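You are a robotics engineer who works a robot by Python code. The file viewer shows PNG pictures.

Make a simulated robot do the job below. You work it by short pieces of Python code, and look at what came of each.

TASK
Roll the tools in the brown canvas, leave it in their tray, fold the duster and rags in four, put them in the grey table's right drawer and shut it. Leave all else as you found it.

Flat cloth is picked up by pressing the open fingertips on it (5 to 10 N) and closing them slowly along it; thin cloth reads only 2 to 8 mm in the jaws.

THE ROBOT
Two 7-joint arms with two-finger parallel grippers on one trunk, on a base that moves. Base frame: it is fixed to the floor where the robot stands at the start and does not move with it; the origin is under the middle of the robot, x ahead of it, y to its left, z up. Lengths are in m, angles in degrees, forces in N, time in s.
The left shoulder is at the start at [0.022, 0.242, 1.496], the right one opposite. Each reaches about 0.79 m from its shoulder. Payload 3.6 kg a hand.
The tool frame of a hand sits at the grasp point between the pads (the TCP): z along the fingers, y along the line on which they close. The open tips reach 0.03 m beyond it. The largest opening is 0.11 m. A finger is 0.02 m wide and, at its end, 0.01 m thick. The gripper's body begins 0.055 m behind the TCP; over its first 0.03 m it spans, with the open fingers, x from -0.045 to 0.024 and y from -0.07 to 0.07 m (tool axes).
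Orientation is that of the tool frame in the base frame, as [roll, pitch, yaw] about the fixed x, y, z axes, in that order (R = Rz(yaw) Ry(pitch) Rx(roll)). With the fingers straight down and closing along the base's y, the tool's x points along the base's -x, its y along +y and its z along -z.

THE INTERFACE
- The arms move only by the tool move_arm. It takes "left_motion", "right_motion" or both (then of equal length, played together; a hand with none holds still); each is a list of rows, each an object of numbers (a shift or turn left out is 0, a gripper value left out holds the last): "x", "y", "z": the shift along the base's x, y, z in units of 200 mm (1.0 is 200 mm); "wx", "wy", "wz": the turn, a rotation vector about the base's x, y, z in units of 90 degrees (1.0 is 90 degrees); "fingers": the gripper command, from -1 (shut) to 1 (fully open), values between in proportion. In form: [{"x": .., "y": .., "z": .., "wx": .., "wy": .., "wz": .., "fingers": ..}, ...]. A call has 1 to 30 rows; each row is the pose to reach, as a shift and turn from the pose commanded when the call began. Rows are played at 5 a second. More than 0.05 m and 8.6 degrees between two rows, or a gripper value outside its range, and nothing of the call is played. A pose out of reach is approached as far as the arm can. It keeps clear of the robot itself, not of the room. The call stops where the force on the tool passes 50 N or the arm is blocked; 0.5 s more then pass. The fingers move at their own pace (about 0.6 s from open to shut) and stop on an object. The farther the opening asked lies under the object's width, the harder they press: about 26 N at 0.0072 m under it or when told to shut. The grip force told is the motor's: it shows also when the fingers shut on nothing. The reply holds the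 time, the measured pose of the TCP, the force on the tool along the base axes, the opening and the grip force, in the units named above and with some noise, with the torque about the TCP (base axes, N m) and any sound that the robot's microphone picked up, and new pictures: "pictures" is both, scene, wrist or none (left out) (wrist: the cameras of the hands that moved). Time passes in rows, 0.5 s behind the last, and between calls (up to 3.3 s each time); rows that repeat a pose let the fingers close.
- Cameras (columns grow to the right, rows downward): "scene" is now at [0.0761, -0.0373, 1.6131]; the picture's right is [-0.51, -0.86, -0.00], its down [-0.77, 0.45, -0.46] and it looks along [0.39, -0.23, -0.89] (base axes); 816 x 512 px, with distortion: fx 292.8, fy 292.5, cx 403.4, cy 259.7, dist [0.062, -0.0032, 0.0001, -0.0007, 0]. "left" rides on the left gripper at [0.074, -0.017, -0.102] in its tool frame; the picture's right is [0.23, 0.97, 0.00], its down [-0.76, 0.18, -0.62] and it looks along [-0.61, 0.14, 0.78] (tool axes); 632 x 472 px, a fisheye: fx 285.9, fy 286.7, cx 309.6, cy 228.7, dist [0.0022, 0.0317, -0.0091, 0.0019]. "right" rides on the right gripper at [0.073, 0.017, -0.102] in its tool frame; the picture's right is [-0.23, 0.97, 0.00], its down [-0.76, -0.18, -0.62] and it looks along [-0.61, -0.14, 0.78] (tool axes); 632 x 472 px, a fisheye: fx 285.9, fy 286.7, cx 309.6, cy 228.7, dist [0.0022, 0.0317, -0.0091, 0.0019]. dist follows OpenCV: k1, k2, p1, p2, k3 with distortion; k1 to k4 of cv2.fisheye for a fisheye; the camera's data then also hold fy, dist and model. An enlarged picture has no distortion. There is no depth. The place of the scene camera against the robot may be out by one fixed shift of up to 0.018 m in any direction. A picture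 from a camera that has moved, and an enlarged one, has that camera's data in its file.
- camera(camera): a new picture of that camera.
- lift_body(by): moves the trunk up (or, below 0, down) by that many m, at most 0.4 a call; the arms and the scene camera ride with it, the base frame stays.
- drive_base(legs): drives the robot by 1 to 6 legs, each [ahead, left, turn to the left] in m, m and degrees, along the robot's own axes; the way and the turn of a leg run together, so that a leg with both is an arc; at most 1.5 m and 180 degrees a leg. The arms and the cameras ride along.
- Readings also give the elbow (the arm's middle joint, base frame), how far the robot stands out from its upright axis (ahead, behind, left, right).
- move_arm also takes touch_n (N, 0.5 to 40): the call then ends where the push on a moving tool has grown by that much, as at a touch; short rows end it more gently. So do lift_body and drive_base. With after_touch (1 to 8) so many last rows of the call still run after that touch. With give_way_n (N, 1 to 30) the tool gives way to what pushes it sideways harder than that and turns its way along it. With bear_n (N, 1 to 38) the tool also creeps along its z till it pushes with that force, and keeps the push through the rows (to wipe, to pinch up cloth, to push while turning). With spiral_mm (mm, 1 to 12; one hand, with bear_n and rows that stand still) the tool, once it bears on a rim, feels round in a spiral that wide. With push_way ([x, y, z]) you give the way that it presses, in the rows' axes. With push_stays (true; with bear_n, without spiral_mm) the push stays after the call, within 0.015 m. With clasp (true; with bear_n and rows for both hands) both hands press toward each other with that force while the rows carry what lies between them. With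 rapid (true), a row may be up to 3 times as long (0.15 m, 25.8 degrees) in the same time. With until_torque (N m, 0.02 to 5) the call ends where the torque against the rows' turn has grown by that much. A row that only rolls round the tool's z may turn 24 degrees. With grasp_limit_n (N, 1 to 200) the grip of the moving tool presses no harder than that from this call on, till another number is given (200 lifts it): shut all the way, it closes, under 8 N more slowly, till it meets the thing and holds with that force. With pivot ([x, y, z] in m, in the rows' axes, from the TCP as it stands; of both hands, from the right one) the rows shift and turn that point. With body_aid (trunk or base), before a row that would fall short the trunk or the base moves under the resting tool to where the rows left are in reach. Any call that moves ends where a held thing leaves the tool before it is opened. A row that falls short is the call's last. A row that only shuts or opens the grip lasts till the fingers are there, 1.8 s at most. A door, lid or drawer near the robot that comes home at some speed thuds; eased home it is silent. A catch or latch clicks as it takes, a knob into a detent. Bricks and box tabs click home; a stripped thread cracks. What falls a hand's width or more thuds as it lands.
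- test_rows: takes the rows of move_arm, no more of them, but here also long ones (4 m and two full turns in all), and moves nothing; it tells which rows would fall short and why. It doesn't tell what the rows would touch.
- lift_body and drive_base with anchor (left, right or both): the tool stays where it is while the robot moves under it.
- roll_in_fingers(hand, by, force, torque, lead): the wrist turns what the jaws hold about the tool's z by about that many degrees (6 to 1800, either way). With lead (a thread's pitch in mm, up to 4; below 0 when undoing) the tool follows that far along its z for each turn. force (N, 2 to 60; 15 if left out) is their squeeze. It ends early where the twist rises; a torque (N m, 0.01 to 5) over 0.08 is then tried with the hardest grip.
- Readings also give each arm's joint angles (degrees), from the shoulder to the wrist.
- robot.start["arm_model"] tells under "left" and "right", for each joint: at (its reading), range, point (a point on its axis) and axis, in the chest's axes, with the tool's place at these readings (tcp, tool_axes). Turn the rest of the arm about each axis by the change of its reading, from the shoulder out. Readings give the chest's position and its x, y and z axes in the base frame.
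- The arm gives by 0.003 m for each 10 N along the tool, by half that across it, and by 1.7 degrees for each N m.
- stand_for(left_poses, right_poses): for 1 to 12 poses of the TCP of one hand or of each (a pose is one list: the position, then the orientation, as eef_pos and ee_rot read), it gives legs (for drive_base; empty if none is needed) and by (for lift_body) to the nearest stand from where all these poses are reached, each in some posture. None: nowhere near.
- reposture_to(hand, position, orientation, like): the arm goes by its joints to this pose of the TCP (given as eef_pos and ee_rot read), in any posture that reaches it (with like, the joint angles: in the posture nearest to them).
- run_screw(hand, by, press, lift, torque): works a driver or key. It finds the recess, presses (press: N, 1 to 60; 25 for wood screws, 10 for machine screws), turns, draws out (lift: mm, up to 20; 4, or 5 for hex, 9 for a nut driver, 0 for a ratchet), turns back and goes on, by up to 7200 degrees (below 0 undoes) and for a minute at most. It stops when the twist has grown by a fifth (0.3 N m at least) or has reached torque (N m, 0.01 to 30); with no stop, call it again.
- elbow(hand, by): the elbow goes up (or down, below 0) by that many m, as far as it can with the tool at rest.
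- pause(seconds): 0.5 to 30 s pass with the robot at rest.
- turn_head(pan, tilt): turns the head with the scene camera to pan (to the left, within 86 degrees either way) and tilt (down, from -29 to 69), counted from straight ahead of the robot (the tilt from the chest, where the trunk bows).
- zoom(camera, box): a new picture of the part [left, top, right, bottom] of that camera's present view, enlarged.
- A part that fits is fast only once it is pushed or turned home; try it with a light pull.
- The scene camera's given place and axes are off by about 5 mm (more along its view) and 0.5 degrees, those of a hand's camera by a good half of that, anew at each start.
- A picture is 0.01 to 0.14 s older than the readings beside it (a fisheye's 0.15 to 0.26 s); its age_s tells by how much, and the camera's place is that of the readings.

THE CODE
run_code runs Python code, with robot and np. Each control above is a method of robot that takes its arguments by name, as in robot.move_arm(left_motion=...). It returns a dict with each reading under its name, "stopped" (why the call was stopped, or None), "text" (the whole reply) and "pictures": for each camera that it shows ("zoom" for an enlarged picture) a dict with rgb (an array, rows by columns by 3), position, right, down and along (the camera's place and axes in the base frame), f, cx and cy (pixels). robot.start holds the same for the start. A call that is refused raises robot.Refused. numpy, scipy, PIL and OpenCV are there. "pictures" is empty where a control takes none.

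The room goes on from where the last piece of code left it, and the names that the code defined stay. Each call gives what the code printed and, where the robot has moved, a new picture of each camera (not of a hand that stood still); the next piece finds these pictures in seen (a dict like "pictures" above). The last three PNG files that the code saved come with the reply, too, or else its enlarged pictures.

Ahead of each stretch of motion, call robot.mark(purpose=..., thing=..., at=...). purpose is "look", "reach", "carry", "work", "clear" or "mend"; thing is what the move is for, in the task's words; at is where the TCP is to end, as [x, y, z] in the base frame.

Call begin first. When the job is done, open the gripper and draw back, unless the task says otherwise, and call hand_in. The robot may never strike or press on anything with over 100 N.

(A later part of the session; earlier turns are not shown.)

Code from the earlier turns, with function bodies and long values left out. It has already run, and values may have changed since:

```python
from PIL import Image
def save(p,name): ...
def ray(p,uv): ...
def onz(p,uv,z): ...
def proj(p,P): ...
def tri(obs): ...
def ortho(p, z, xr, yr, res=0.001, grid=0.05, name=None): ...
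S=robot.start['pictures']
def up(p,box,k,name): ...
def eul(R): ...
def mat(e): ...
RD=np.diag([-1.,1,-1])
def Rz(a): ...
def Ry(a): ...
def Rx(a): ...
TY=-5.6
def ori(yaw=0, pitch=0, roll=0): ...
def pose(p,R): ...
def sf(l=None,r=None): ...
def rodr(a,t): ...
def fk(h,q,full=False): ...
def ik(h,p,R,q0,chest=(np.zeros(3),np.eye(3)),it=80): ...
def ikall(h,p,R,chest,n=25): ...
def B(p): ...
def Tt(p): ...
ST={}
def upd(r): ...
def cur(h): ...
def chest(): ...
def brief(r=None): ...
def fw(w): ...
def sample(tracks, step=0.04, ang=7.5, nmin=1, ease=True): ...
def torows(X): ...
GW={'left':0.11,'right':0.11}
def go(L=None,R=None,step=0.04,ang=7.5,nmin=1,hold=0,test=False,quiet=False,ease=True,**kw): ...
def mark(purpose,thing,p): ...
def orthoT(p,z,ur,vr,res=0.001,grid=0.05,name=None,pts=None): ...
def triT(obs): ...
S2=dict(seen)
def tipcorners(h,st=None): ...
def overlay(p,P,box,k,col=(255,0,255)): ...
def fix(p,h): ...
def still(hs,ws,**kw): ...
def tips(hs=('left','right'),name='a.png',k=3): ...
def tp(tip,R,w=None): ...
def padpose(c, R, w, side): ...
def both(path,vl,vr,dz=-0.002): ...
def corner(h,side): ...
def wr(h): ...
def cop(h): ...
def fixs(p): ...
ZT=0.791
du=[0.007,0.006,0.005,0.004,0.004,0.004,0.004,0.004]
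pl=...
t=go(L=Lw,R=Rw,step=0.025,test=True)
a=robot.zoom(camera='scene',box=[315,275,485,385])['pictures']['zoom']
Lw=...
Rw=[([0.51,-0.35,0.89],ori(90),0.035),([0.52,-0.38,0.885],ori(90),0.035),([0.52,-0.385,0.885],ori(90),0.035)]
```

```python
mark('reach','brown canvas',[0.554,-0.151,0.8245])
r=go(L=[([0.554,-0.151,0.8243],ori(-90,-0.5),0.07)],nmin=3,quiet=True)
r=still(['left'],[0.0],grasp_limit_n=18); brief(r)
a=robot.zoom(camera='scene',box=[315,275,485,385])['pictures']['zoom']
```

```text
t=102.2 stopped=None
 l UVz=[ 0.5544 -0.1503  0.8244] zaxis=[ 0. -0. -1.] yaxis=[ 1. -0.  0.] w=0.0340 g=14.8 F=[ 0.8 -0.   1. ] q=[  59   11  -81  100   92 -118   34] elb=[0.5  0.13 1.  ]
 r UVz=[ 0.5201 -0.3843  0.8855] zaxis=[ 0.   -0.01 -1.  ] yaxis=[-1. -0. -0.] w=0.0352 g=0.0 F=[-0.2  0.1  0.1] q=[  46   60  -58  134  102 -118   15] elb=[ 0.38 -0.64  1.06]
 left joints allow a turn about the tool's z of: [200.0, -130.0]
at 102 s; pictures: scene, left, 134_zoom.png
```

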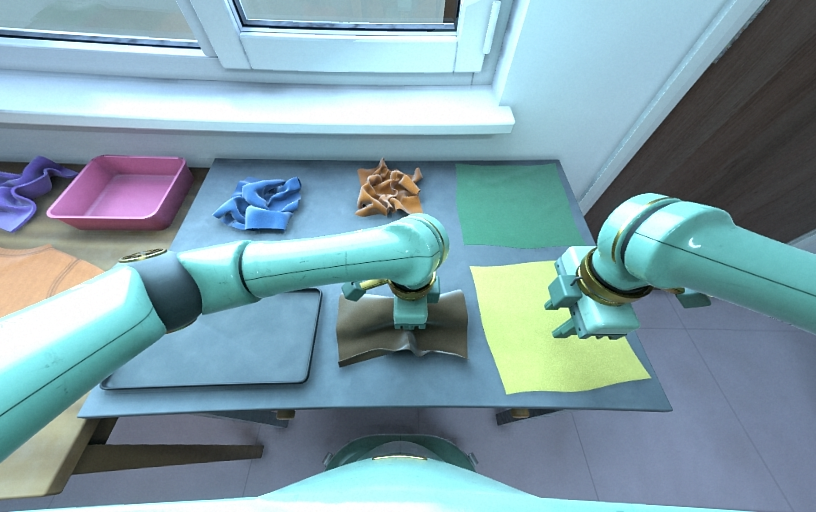

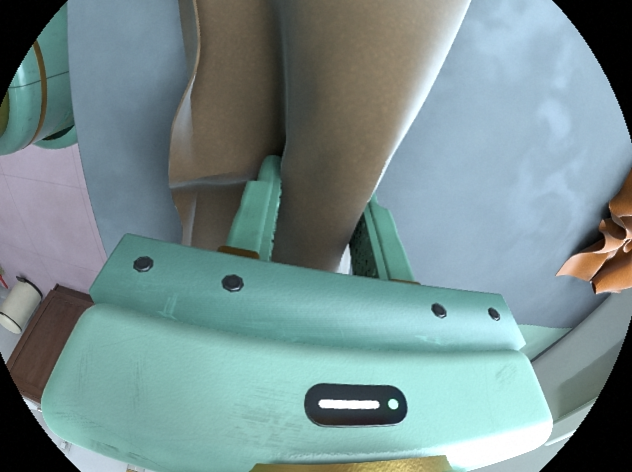

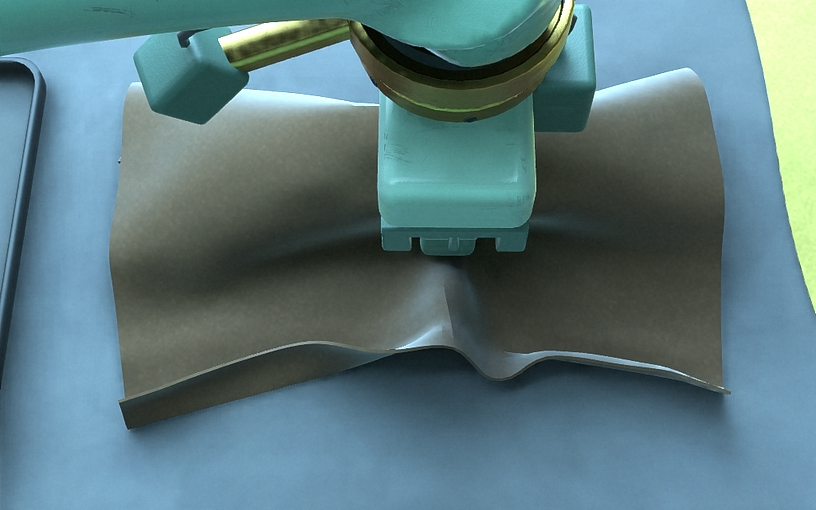

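```python
mark('carry','brown canvas',[0.575,-0.13,0.89])
r=go(L=[([0.555,-0.15,0.85],None,None),([0.575,-0.13,0.89],None,None)],step=0.015,hold=2)
a=robot.zoom(camera='scene',box=[305,255,485,375])['pictures']['zoom']
```

```text
t=104.0 stopped=None
 l UVz=[ 0.5745 -0.1304  0.8903] zaxis=[ 0. -0. -1.] yaxis=[ 1. -0.  0.] w=0.0340 g=14.9 F=[-0.3 -0.  -1.1] q=[  69   14  -80  106  106 -123   39] elb=[0.53 0.15 1.05]
 r UVz=[ 0.5202 -0.3844  0.8854] zaxis=[ 0.   -0.01 -1.  ] yaxis=[-1. -0. -0.] w=0.0352 g=0.0 F=[-0.1 -0.  -0.1] q=[  46   60  -58  134  102 -118   15] elb=[ 0.38 -0.64  1.06]
 left joints allow a turn about the tool's z of: [220.0, -140.0]
at 104 s; pictures: scene, left, 137_zoom.png
```

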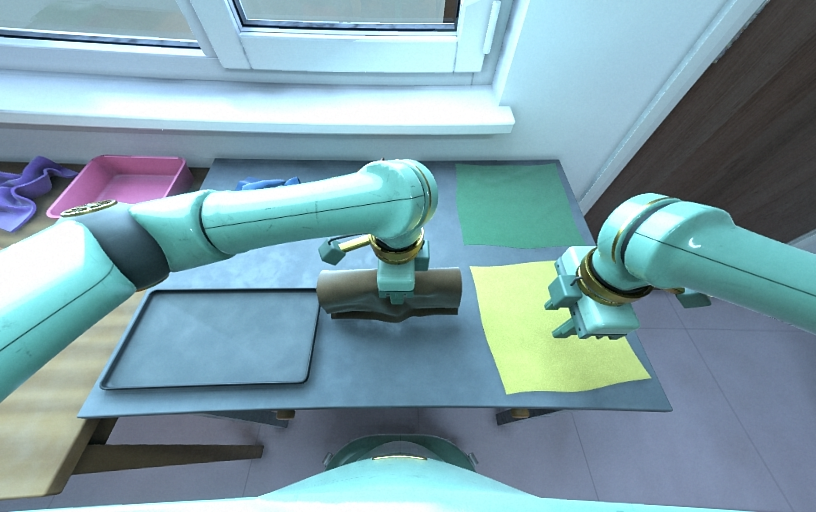

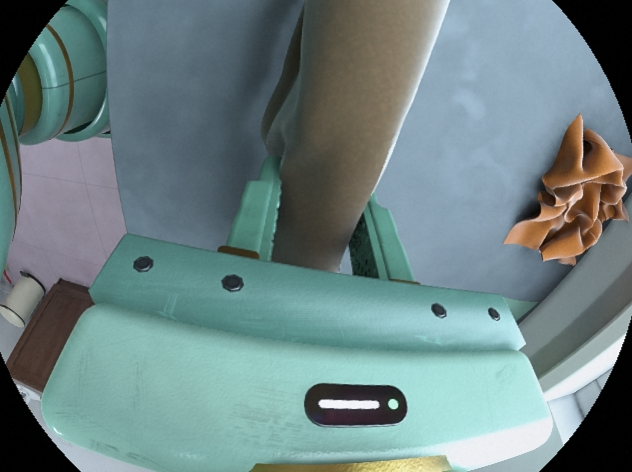

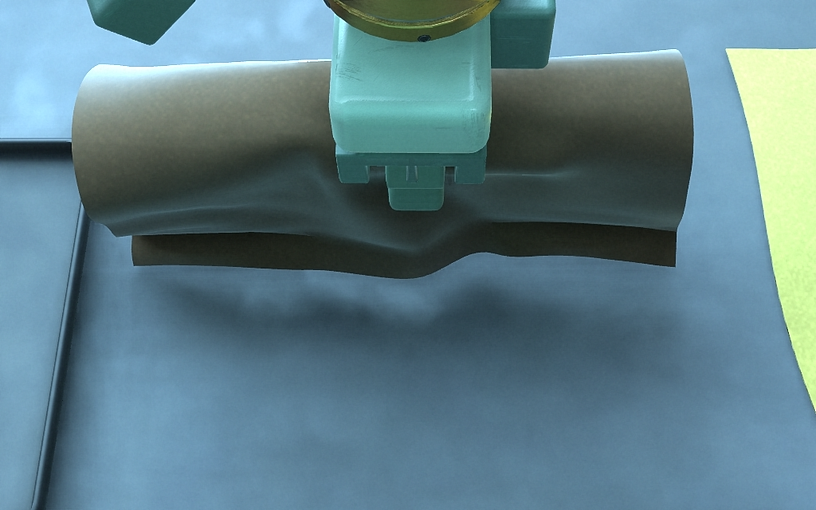

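```python
R0=ori(-90,-0.5)
Lw=[tp([0.62,-0.02,0.875],R0),tp([0.675,0.11,0.872],R0),tp([0.69,0.16,0.862],R0),tp([0.682,0.164,0.84],R0),tp([0.655,0.164,0.826],R0),tp([0.60,0.164,0.825],R0),tp([0.555,0.164,0.820],R0)]
t=go(L=Lw,step=0.022,test=True)
if 'every row' in t['text']:
    mark('carry','brown canvas',Lw[-1][0])
    r=go(L=Lw,step=0.022)
    a=robot.zoom(camera='scene',box=[100,250,340,400])['pictures']['zoom']
```

```text
23 rows: every row is in reach
t=112.6 stopped=None
 l UVz=[0.5552 0.1647 0.8495] zaxis=[ 0.01 -0.01 -1.  ] yaxis=[1.   0.   0.01] w=0.0340 g=15.0 F=[ 0.  -0.3 -0.7] q=[  42   65  -56  123   94 -103   -6] elb=[0.36 0.38 1.08]
 r UVz=[ 0.5201 -0.3842  0.8855] zaxis=[ 0.   -0.01 -1.  ] yaxis=[-1. -0. -0.] w=0.0352 g=0.1 F=[-0.3 -0.   0. ] q=[  46   60  -58  134  102 -118   15] elb=[ 0.38 -0.64  1.06]
 left joints allow a turn about the tool's z of: [160.0, -170.0]
at 113 s; pictures: scene, left, 141_zoom.png
```

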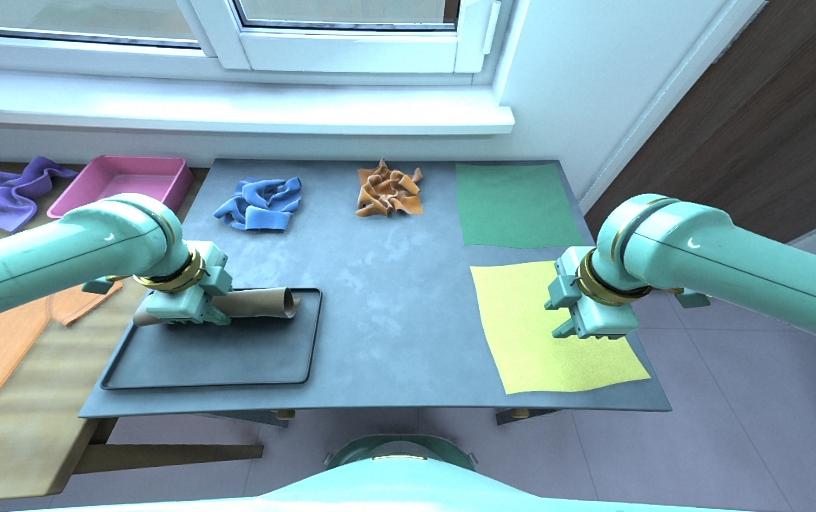

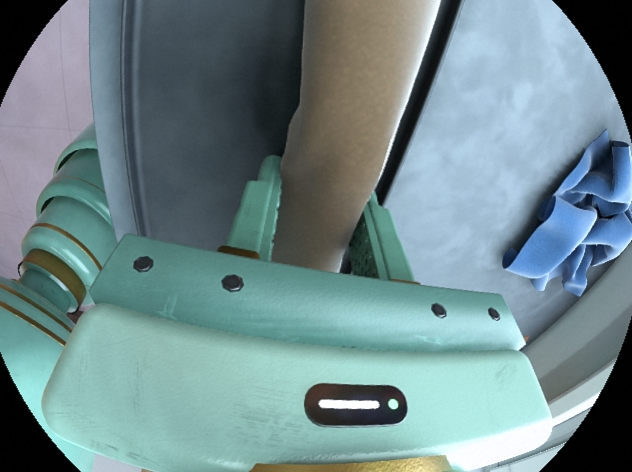

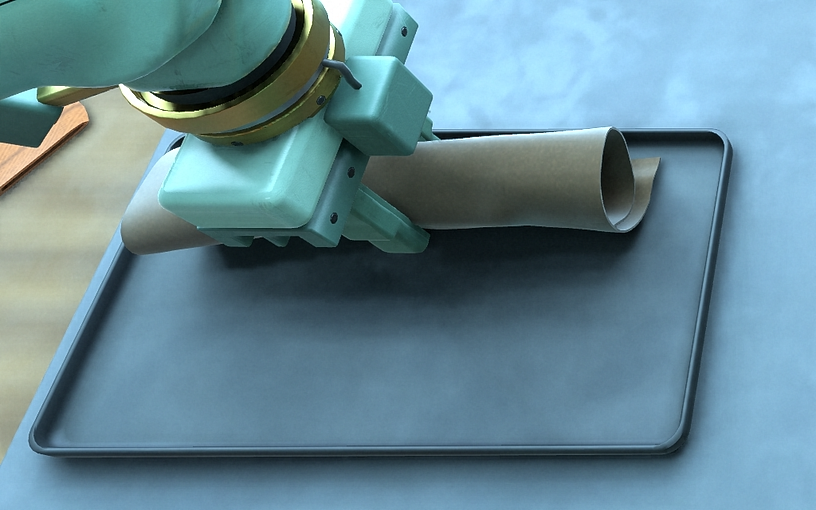

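```python
Lw=[tp([0.53,0.164,0.812],R0),tp([0.512,0.164,0.8065],R0)]
mark('carry','brown canvas',[0.51,0.164,0.828])
r=go(L=Lw,step=0.012,quiet=True)
r=go(L=[tp([0.508,0.164,0.795],R0)],step=0.002,touch_n=2)
a=robot.zoom(camera='scene',box=[100,270,340,420])['pictures']['zoom']
```

```text
t=114.6 stopped=stopped in row 1 (left hand): the force on the tool changed by as much as was asked; the commanded pose now lies on the row's line, as far along as the tool got
 l UVz=[0.5127 0.1631 0.8406] zaxis=[ 0.02  0.   -1.  ] yaxis=[ 1.   -0.    0.02] w=0.0340 g=14.9 F=[-0.3  0.2  1.5] q=[ 36  69 -58 130  87 -99  -2] elb=[0.34 0.39 1.08]
 r UVz=[ 0.52   -0.3845  0.8853] zaxis=[ 0.   -0.01 -1.  ] yaxis=[-1. -0. -0.] w=0.0352 g=0.0 F=[-0.2 -0.  -0.1] q=[  45   60  -58  134  101 -118   15] elb=[ 0.38 -0.64  1.06]
 left joints allow a turn about the tool's z of: [170.0, -170.0] | stopped in row 1 (left hand): the force on the tool changed by as much as was asked; the commanded pose now lies on the row's line, as far along as the tool got
at 115 s; pictures: scene, left, 145_zoom.png
```

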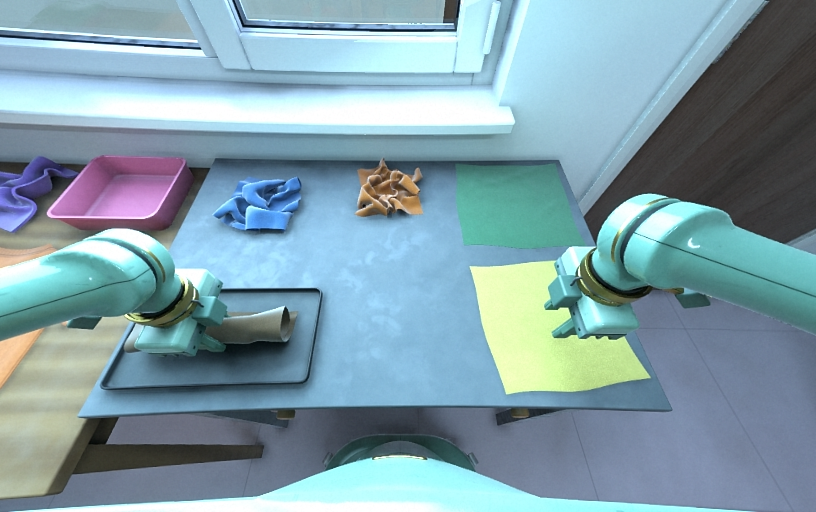

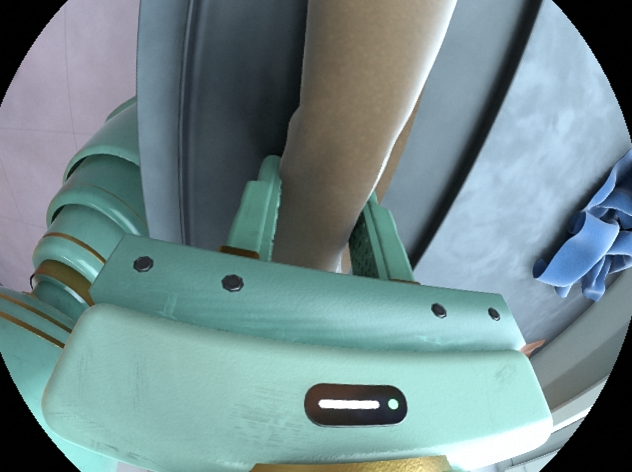

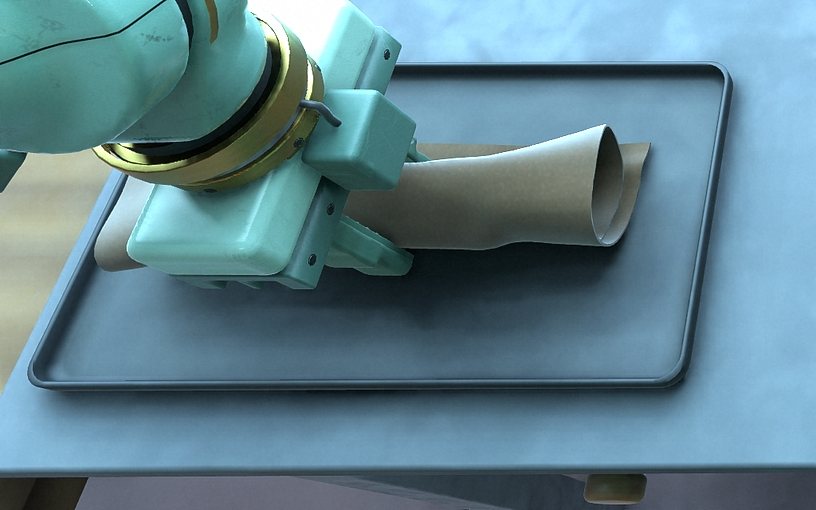

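```python
mark('clear','brown canvas',[0.53,0.16,0.91])
GW['left']=0.034
r=go(L=[([0.5127,0.163,0.8385],R0,0.042),([0.5127,0.163,0.8385],R0,0.055),([0.5127,0.163,0.842],R0,0.075)],nmin=4,grasp_limit_n=200,quiet=True)
r=go(L=[([0.513,0.163,0.875],R0,0.078),([0.53,0.17,0.92],R0,0.078)],step=0.025)
a=robot.zoom(camera='scene',box=[100,270,340,420])['pictures']['zoom']
```

```text
t=117.3 stopped=None
 l UVz=[0.5296 0.1703 0.9203] zaxis=[ 0.01 -0.   -1.  ] yaxis=[1.   0.   0.01] w=0.0781 g=0.1 F=[-0.1 -0.   0.1] q=[  48   73  -54  134  107 -109    2] elb=[0.34 0.4  1.12]
 r UVz=[ 0.5201 -0.3844  0.8853] zaxis=[ 0.   -0.01 -1.  ] yaxis=[-1. -0. -0.] w=0.0352 g=0.1 F=[-0.1 -0.1 -0.2] q=[  45   60  -58  134  101 -118   15] elb=[ 0.38 -0.64  1.06]
 left joints allow a turn about the tool's z of: [180.0, -170.0]
at 117 s; pictures: scene, left, 149_zoom.png
```

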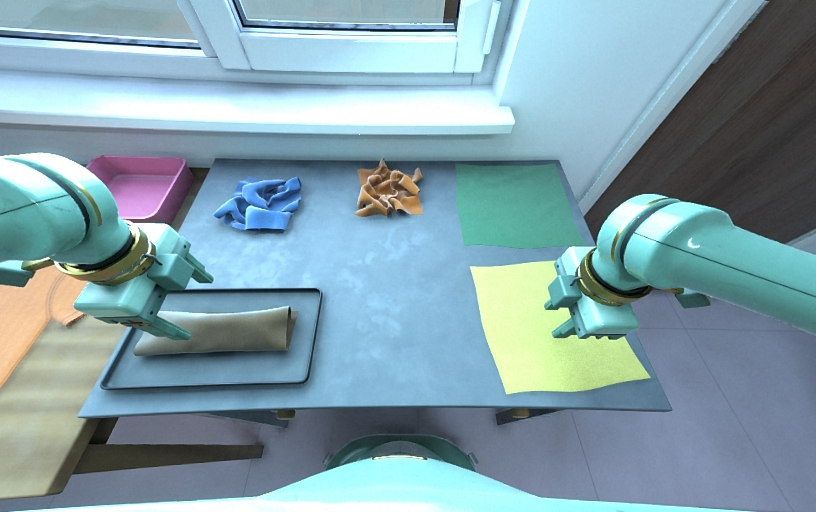

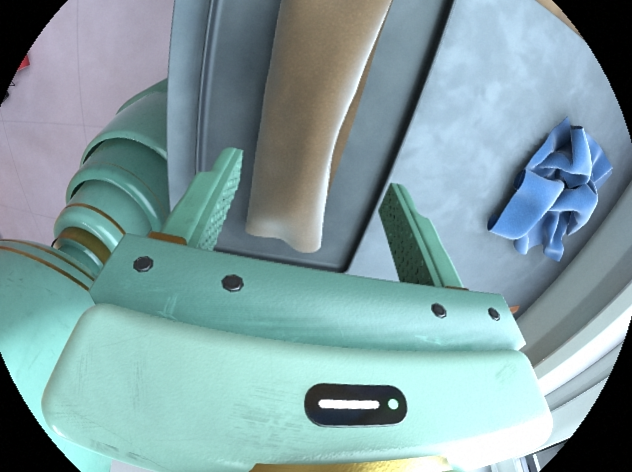

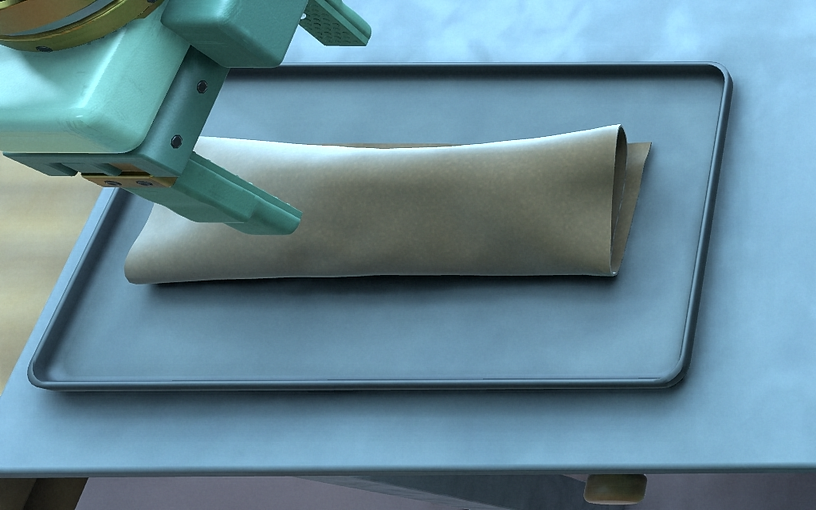

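```python
def sc(): return fixs(robot.camera(camera='scene')['pictures']['scene'])
def zs(box): return fixs(robot.zoom(camera='scene',box=[int(b) for b in box])['pictures']['zoom'])
def zT(ur,vr,z=None):
    z=ZT if z is None else z
    s=sc(); uv=proj(s,B([[u,v,zz] for u in ur for v in vr for zz in (z,z+0.03)]))
    b=[max(0,uv[:,0].min()),max(0,uv[:,1].min()),min(816,uv[:,0].max()),min(512,uv[:,1].max())]
    return zs(b)
orthoT(fixs(S2['scene']),ZT,(0.38,1.02),(-0.6,-0.2),0.0008,name='a.png')
a=zs([250,295,325,365]); save(a,'b.png')
print(sf(l=[pose(B([0.85,-0.30,0.82]),ori(-90))],r=[pose(B([0.85,-0.51,0.82]),ori(90))]))
print(sf(l=[pose(B([0.80,-0.03,0.82]),ori(-90))],r=[pose(B([0.80,-0.18,0.82]),ori(90))]))
print(sf(l=[pose(B([0.86,-0.03,0.82]),ori(-90))],r=[pose(B([0.86,-0.24,0.82]),ori(90))]))
print('knobR',triT([(S['right'],(316,185)),(S['left'],(93,110))]),'knobL',triT([(S['right'],(584,164)),(S['left'],(324,168))]))
```

```text
legs: [[0.075, -0.15, 0.0]]
by: -0.1
legs: [[0.075, 0.0, 0.0]]
by: -0.1
legs: []
by: -0.3
knobR (array([ 0.3997, -0.3497,  0.7185]), [0.0015, 0.0015]) knobL (array([0.3985, 0.0622, 0.7144]), [0.005, 0.005])
at 117 s; pictures: scene, a.png, b.png
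```

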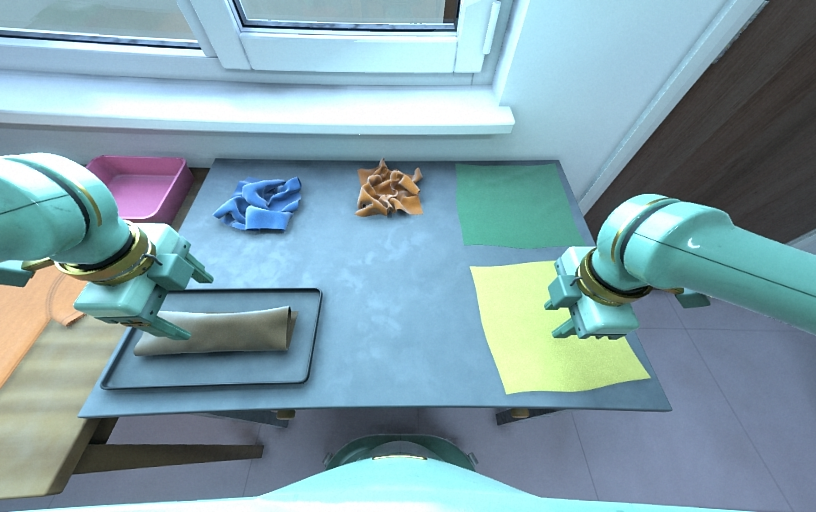

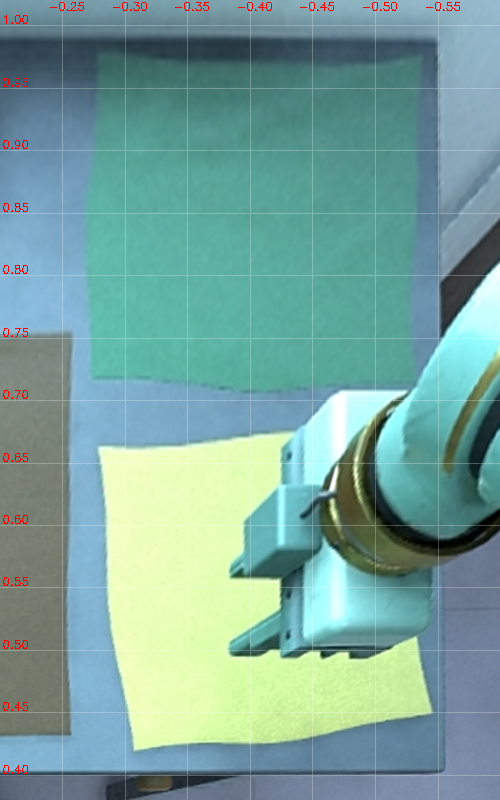

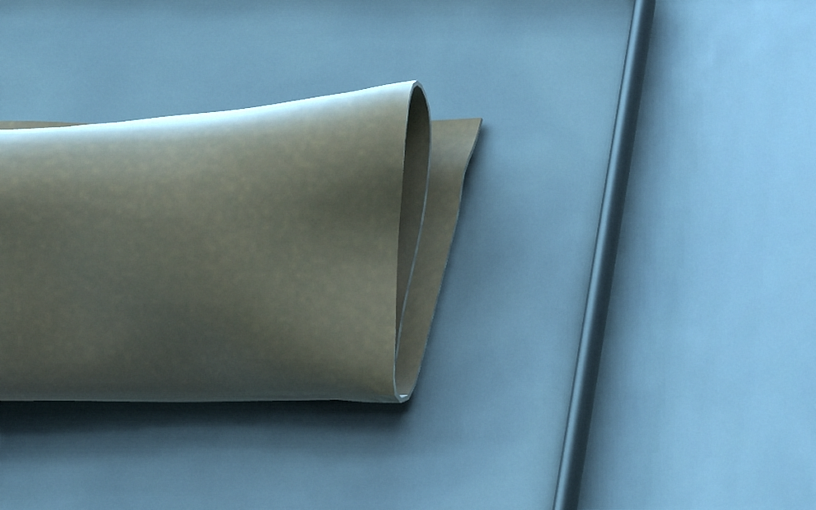

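```python
mark('reach','duster',[0.53,-0.10,0.92])
r=upd(robot.drive_base(legs=[[-0.003,-0.272,0.1]])); brief(r)
print(Tt(ST['robot x, y, heading'][:2]+[0]),ST['robot x, y, heading'])
s=sc(); Y0=orthoT(s,ZT,(0.38,1.02),(-0.62,-0.2),0.0008,name='a.png')
```

```text
t=119.9 stopped=None
 l UVz=[ 0.5256 -0.1014  0.9199] zaxis=[ 0.01 -0.   -1.  ] yaxis=[1.   0.   0.01] w=0.0781 g=0.0 F=[-0.1  0.3  0. ] q=[  48   72  -54  134  107 -110    2] elb=[0.34 0.12 1.12]
 r UVz=[ 0.5173 -0.6559  0.8853] zaxis=[ 0.   -0.01 -1.  ] yaxis=[-1. -0. -0.] w=0.0352 g=0.1 F=[ 0.1 -0.2 -0.1] q=[  45   60  -58  134  101 -118   15] elb=[ 0.38 -0.91  1.06]
[ 0.1828 -0.4091  0.    ] [0.142, -0.425, -5.5]
at 120 s; pictures: scene, right, left, a.png
```

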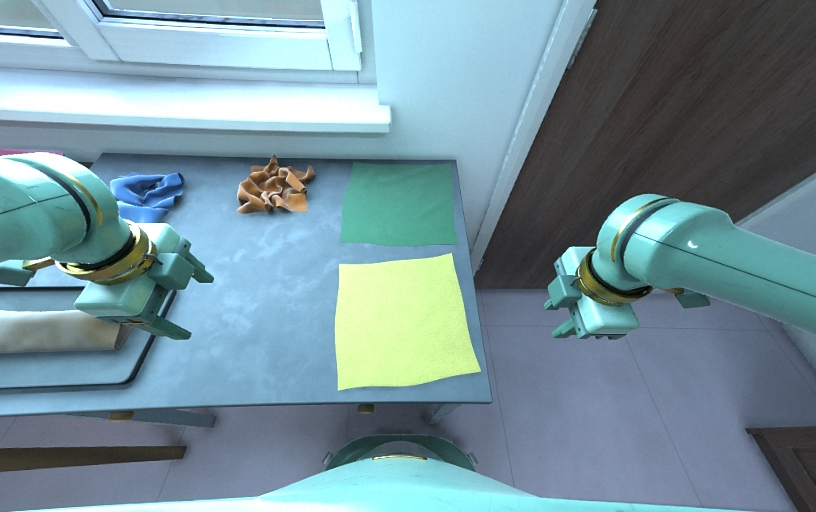

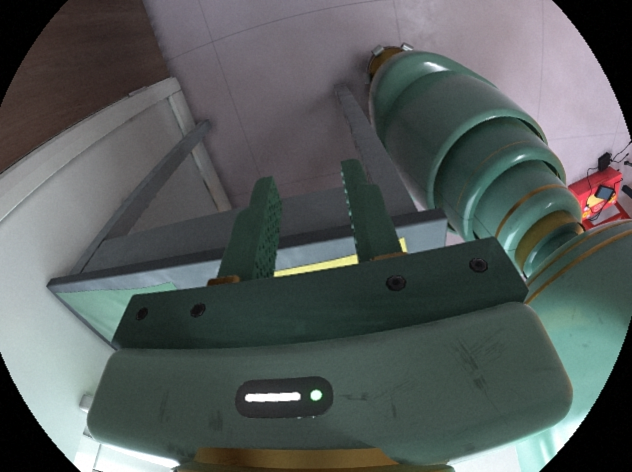

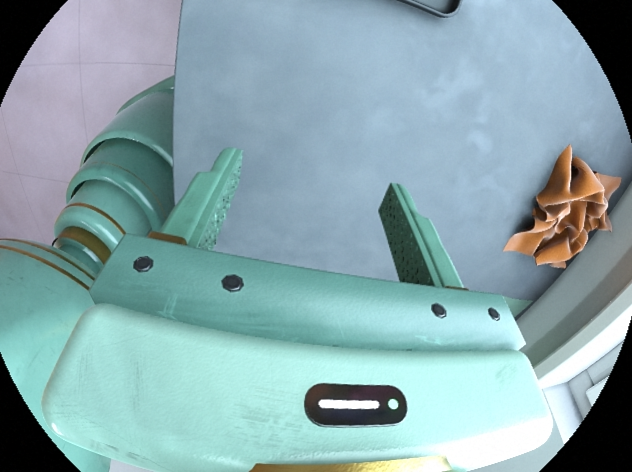

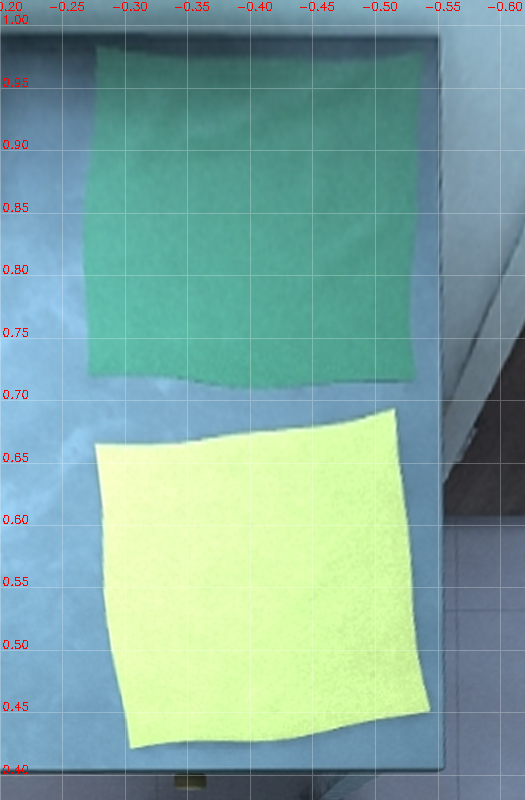

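```python
def oriy(yaw,cy=0,pitch=0,roll=0):
    # cy: turn of the work about the vertical; pitch/roll are about the turned axes
    return Rz(TY+cy)@Ry(pitch)@Rx(roll)@Rz(yaw)@RD
ZL,ZR=0.793,0.789
ZH={'left':ZL,'right':ZR}
def press_level(hs,w,n=8,iters=2):
    b={h:(np.array(ST[h+'_ft_force']),np.array(ST[h+'_torque'])) for h in hs}
    ws=w if isinstance(w,dict) else {h:w for h in hs}
    r=upd(robot.move_arm(**{h+'_motion':[dict(fingers=fw(ws[h]))]*5 for h in hs},bear_n=n))
    for it in range(iters+1):
        rows={};need=False
        for h in hs:
            F=np.array(ST[h+'_ft_force'])-b[h][0]; T=np.array(ST[h+'_torque'])-b[h][1]; R=mat(ST[h+'_ee_rot'])
            f=R.T@F; t=R.T@T; Tp=t-np.cross([0,0,0.03],f)
            cy=Tp[0]/f[2] if abs(f[2])>2 else 0; half=ws[h]/2+0.003
            print(h,'press %.1f share %.2f z %.4f'%(-f[2],cy/half,cur(h)[0][2]-0.03))
            s=cy/half; d=0
            if abs(s)>0.55: d=-np.sign(s)*(0.22 if abs(s)<0.8 else 0.35); need=True
            wv=R[:,0]*np.radians(d); dp=-np.cross(wv,0.03*R[:,2])
            rows[h+'_motion']=[dict(x=dp[0]/.2,y=dp[1]/.2,z=dp[2]/.2,wx=wv[0]/(np.pi/2),wy=wv[1]/(np.pi/2),wz=wv[2]/(np.pi/2),fingers=fw(ws[h]))]*3
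        if not need or it==iters: break
        r=upd(robot.move_arm(**rows,bear_n=n))
    return r
def shut(hs,w,n=8,k=4):
    r=still(hs,list(np.linspace(w,0,k+1)[1:]),bear_n=n); brief(r); return r
CY=6.8
pl=np.array([0.5455,-0.310]);pr=np.array([0.5695,-0.505])
Lw=[tp([0.535,-0.23,0.86],oriy(-90,4),0.045),tp([*pl,ZL+0.02],oriy(-90,CY,-0.4),0.03)]
Rw=[tp([0.55,-0.56,0.845],oriy(90,4),0.03),tp([*pr,ZR+0.02],oriy(90,CY,-0.2),0.03)]
mark('reach','duster',Lw[-1][0])
r=go(L=Lw,R=Rw,step=0.03)
Image.fromarray(np.hstack([orthoT(wr('left'),ZL,(0.40,0.72),(-0.40,-0.25),0.0005,grid=0.02,pts=[pl]),orthoT(wr('right'),ZR,(0.40,0.72),(-0.57,-0.42),0.0005,grid=0.02,pts=[pr])])).save('b.png')
```

```text
t=122.2 stopped=None
 l UVz=[ 0.5455 -0.3101  0.8433] zaxis=[ 0.  0. -1.] yaxis=[0.99 0.12 0.01] w=0.0292 g=0.1 F=[0.1 0.2 0.2] q=[  54   30  -74  117   96 -123   38] elb=[ 0.46 -0.03  1.01]
 r UVz=[ 0.5696 -0.5051  0.8386] zaxis=[ 0.01  0.   -1.  ] yaxis=[-0.99 -0.12 -0.01] w=0.0318 g=0.0 F=[-0.2 -0.2  0. ] q=[  52   28  -68  112   95 -125   20] elb=[ 0.46 -0.77  0.99]
 left joints allow a turn about the tool's z of: [210.0, -130.0] | right joints allow a turn about the tool's z of: [150.0, -190.0]
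at 122 s; pictures: scene, right, left, b.png
```

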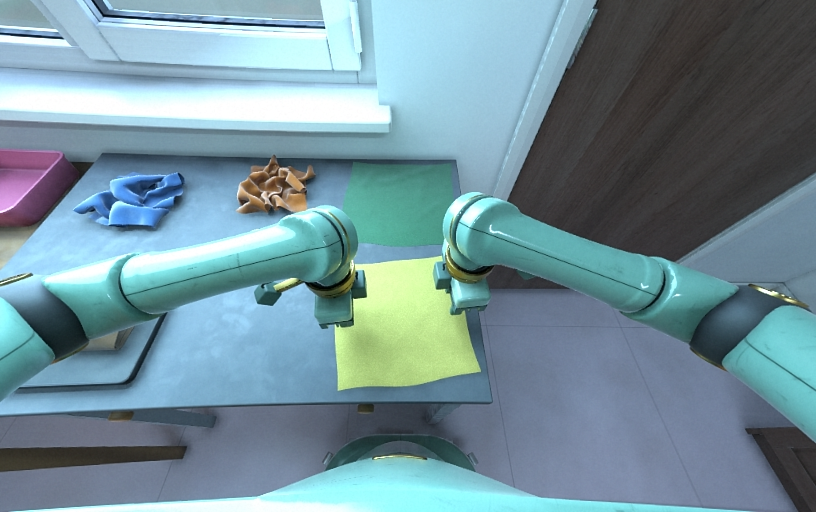

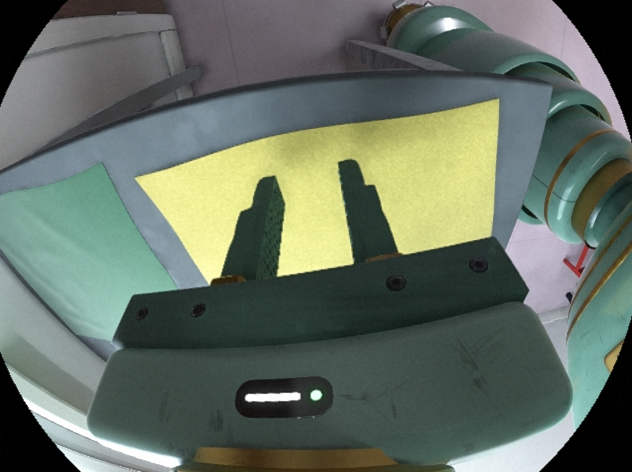

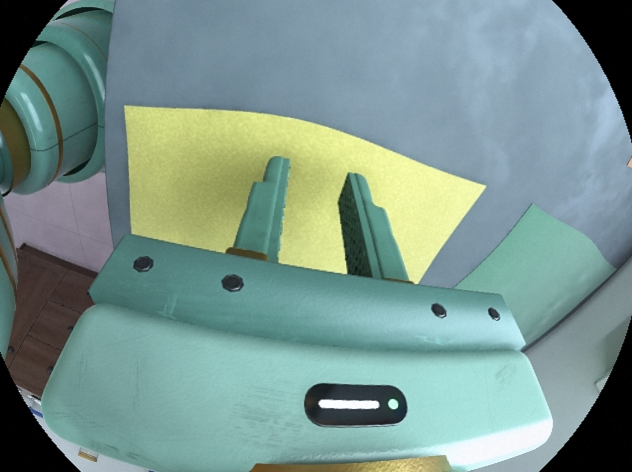

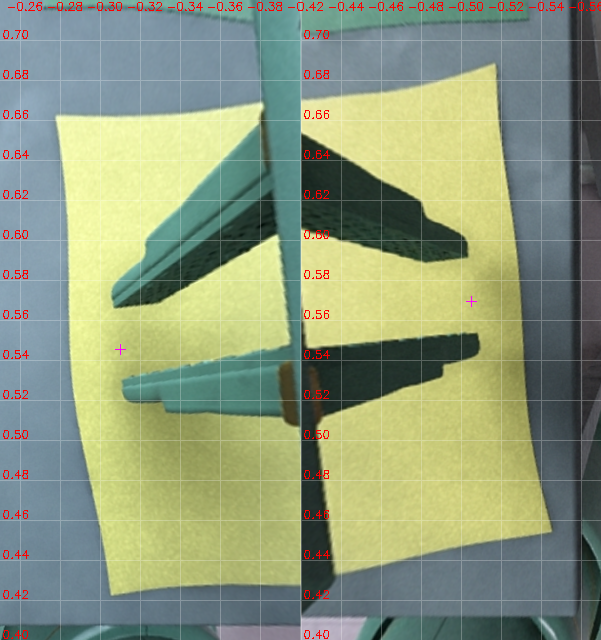

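```python
pl=np.array([0.5448,-0.310]);pr=np.array([0.568,-0.506])
Lw=[tp([*pl,ZL+0.004],oriy(-90,CY,-0.4),0.03)];Rw=[tp([*pr,ZR+0.004],oriy(90,CY,-0.2),0.03)]
mark('reach','duster',Lw[-1][0])
r=go(L=Lw,R=Rw,step=0.008,quiet=True)
mark('work','duster',Lw[-1][0]-[0,0,0.004])
press_level(['left','right'],0.03)
shut(['left','right'],0.03)
tips()
```

```text
left press 9.6 share -0.98 z 0.7925
right press 7.0 share 0.13 z 0.7893
left press 5.7 share -1.01 z 0.7926
right press 10.5 share 0.54 z 0.7893
left press 6.2 share 0.03 z 0.7925
right press 8.9 share 0.47 z 0.7893
t=132.8 stopped=None
 l UVz=[ 0.5444 -0.3108  0.8226] zaxis=[-0.   -0.01 -1.  ] yaxis=[ 0.99  0.11 -0.  ] w=0.0000 g=11.7 F=[-0.1 -1.2  8.1] q=[  51   30  -73  115   91 -120   33] elb=[ 0.45 -0.04  0.99]
 r UVz=[ 0.5673 -0.5052  0.8194] zaxis=[-0.  0. -1.] yaxis=[-0.99 -0.12 -0.  ] w=0.0000 g=6.9 F=[-0.3  1.4  7.9] q=[  49   27  -69  110   91 -122   16] elb=[ 0.45 -0.77  0.99]
 left joints allow a turn about the tool's z of: [200.0, -130.0] | right joints allow a turn about the tool's z of: [150.0, -180.0]
at 133 s; pictures: scene, right, left, a.png
```

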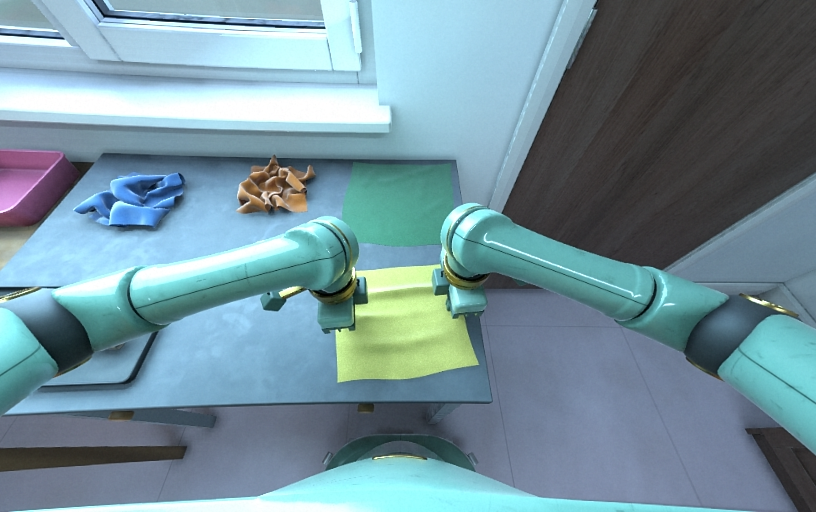

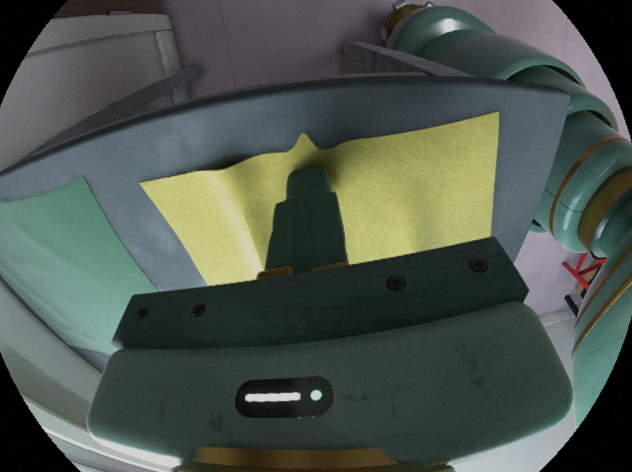

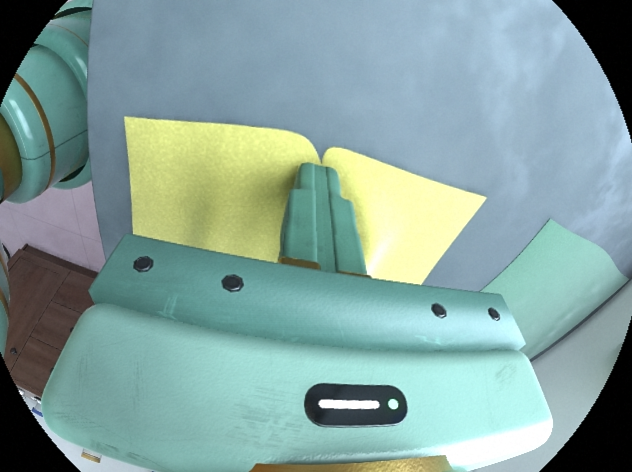

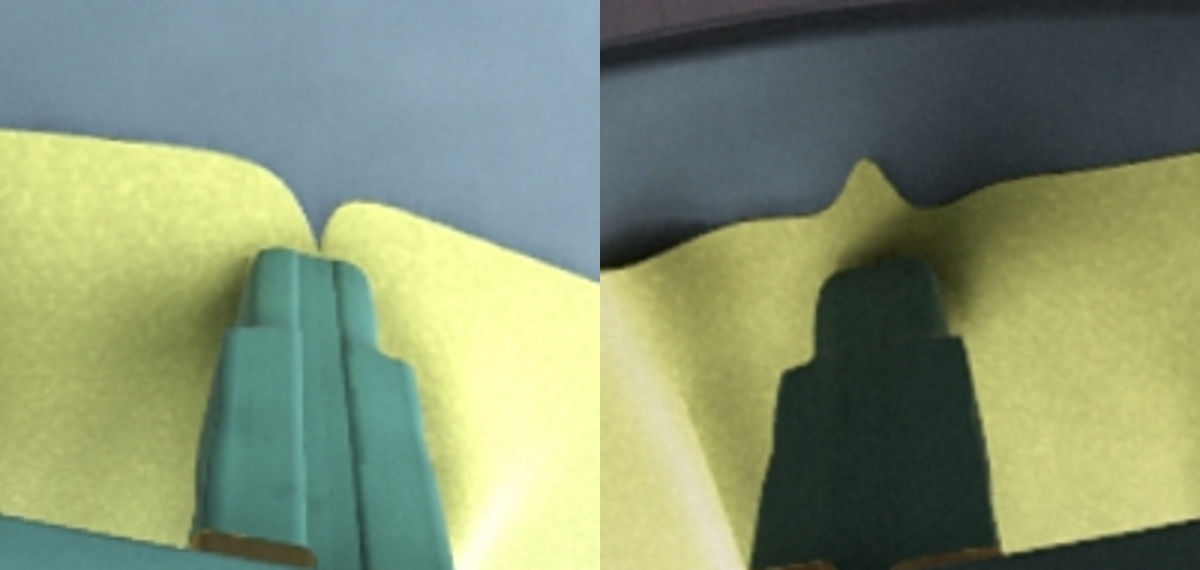

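```python
def rel(h,d,R=None,w=None): 
    p,R0=cur(h); return (p+np.array(d,float),R0 if R is None else R,w)
mark('work','duster',cur('left')[0]+[0,0,0.02])
r=go(L=[rel('left',[0,0,0.024])],R=[rel('right',[0,0,0.024])],step=0.008)
tips()
a=zT((0.41,0.70),(-0.56,-0.26)); save(a,'b.png')
```

```text
t=133.8 stopped=stopped in row 4 (right hand): the held thing left the tool; the commanded pose is now the measured one
 l UVz=[ 0.5452 -0.31    0.8368] zaxis=[-0.   -0.01 -1.  ] yaxis=[ 0.99  0.11 -0.  ] w=0.0000 g=11.3 F=[0. 0. 0.] q=[  53   30  -74  116   94 -122   36] elb=[ 0.46 -0.03  1.  ]
 r UVz=[ 0.5679 -0.5059  0.8335] zaxis=[ 0.  0. -1.] yaxis=[-0.99 -0.12 -0.  ] w=0.0000 g=7.3 F=[ 0.3 -0.2 -0.2] q=[  52   28  -69  112   94 -124   19] elb=[ 0.46 -0.77  0.99]
 left joints allow a turn about the tool's z of: [210.0, -130.0] | right joints allow a turn about the tool's z of: [150.0, -190.0] | stopped in row 4 (right hand): the held thing left the tool; the commanded pose is now the measured one
at 134 s; pictures: scene, right, left, a.png, b.png
```

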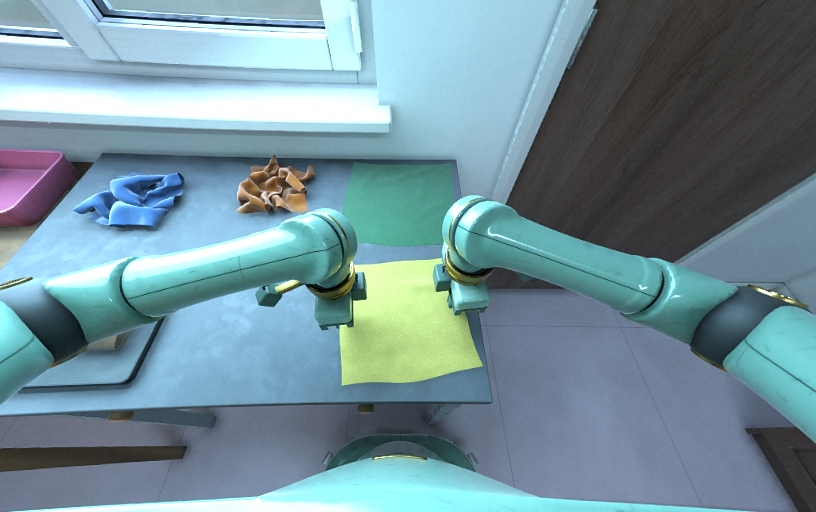

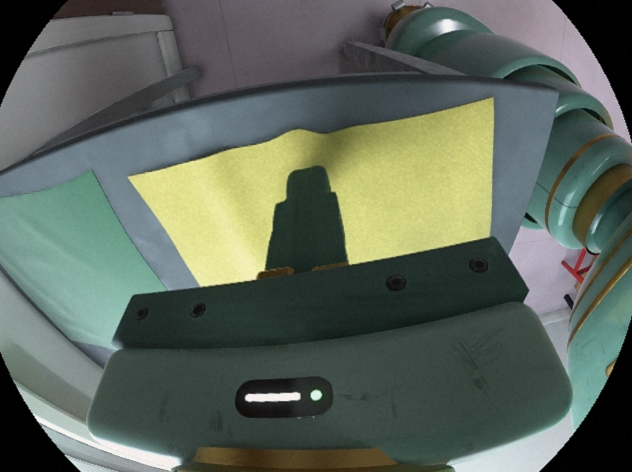

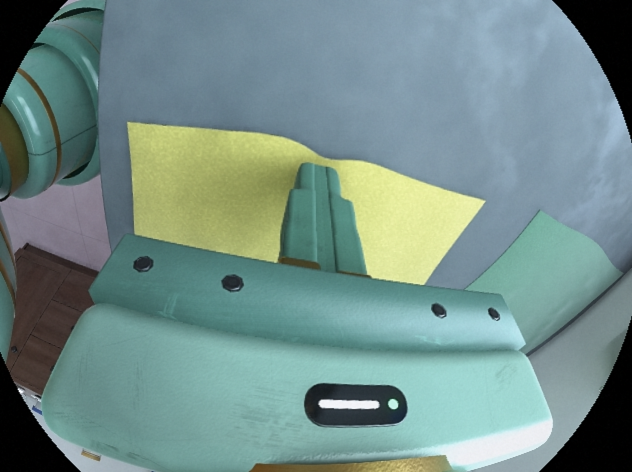

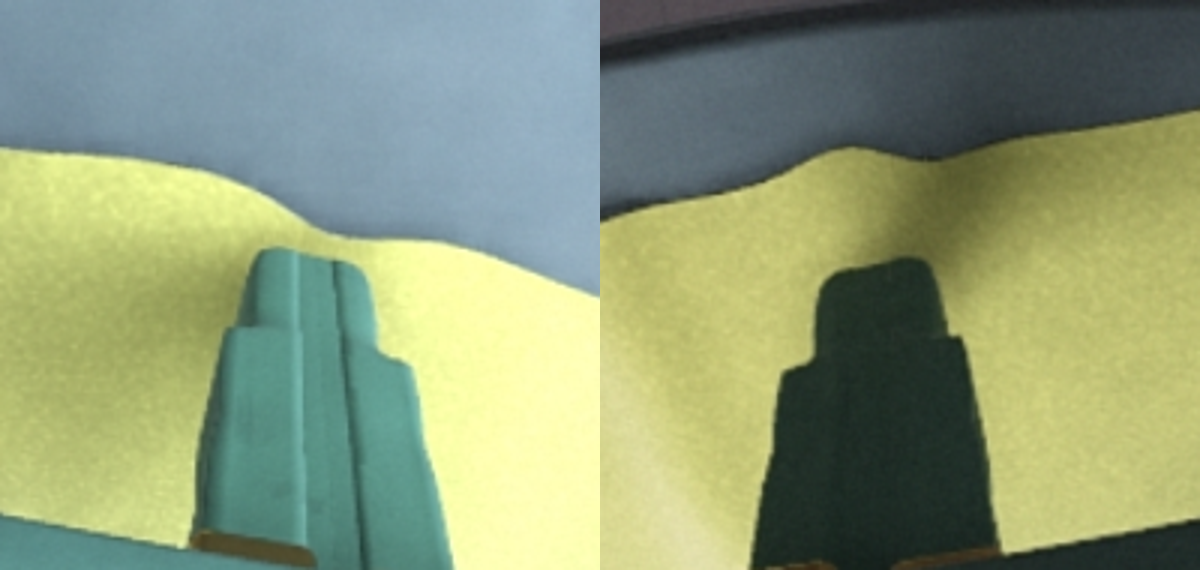

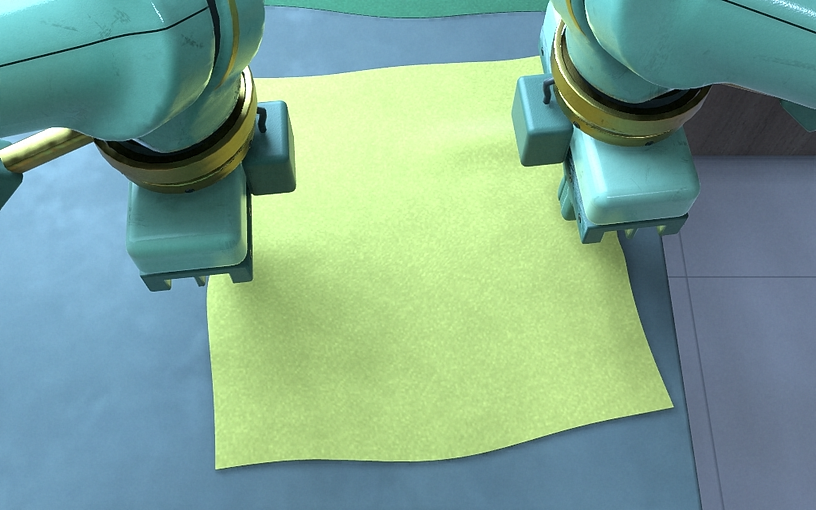

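```python
mark('mend','duster',cur('left')[0])
r=still(['left','right'],[0.07])
Image.fromarray(np.hstack([orthoT(wr('left'),ZL,(0.40,0.72),(-0.40,-0.25),0.0005,grid=0.02,pts=[pl]),orthoT(wr('right'),ZR,(0.40,0.72),(-0.57,-0.42),0.0005,grid=0.02,pts=[pr])])).save('b.png')
```

```text
at 135 s; pictures: scene, right, left, b.png
```

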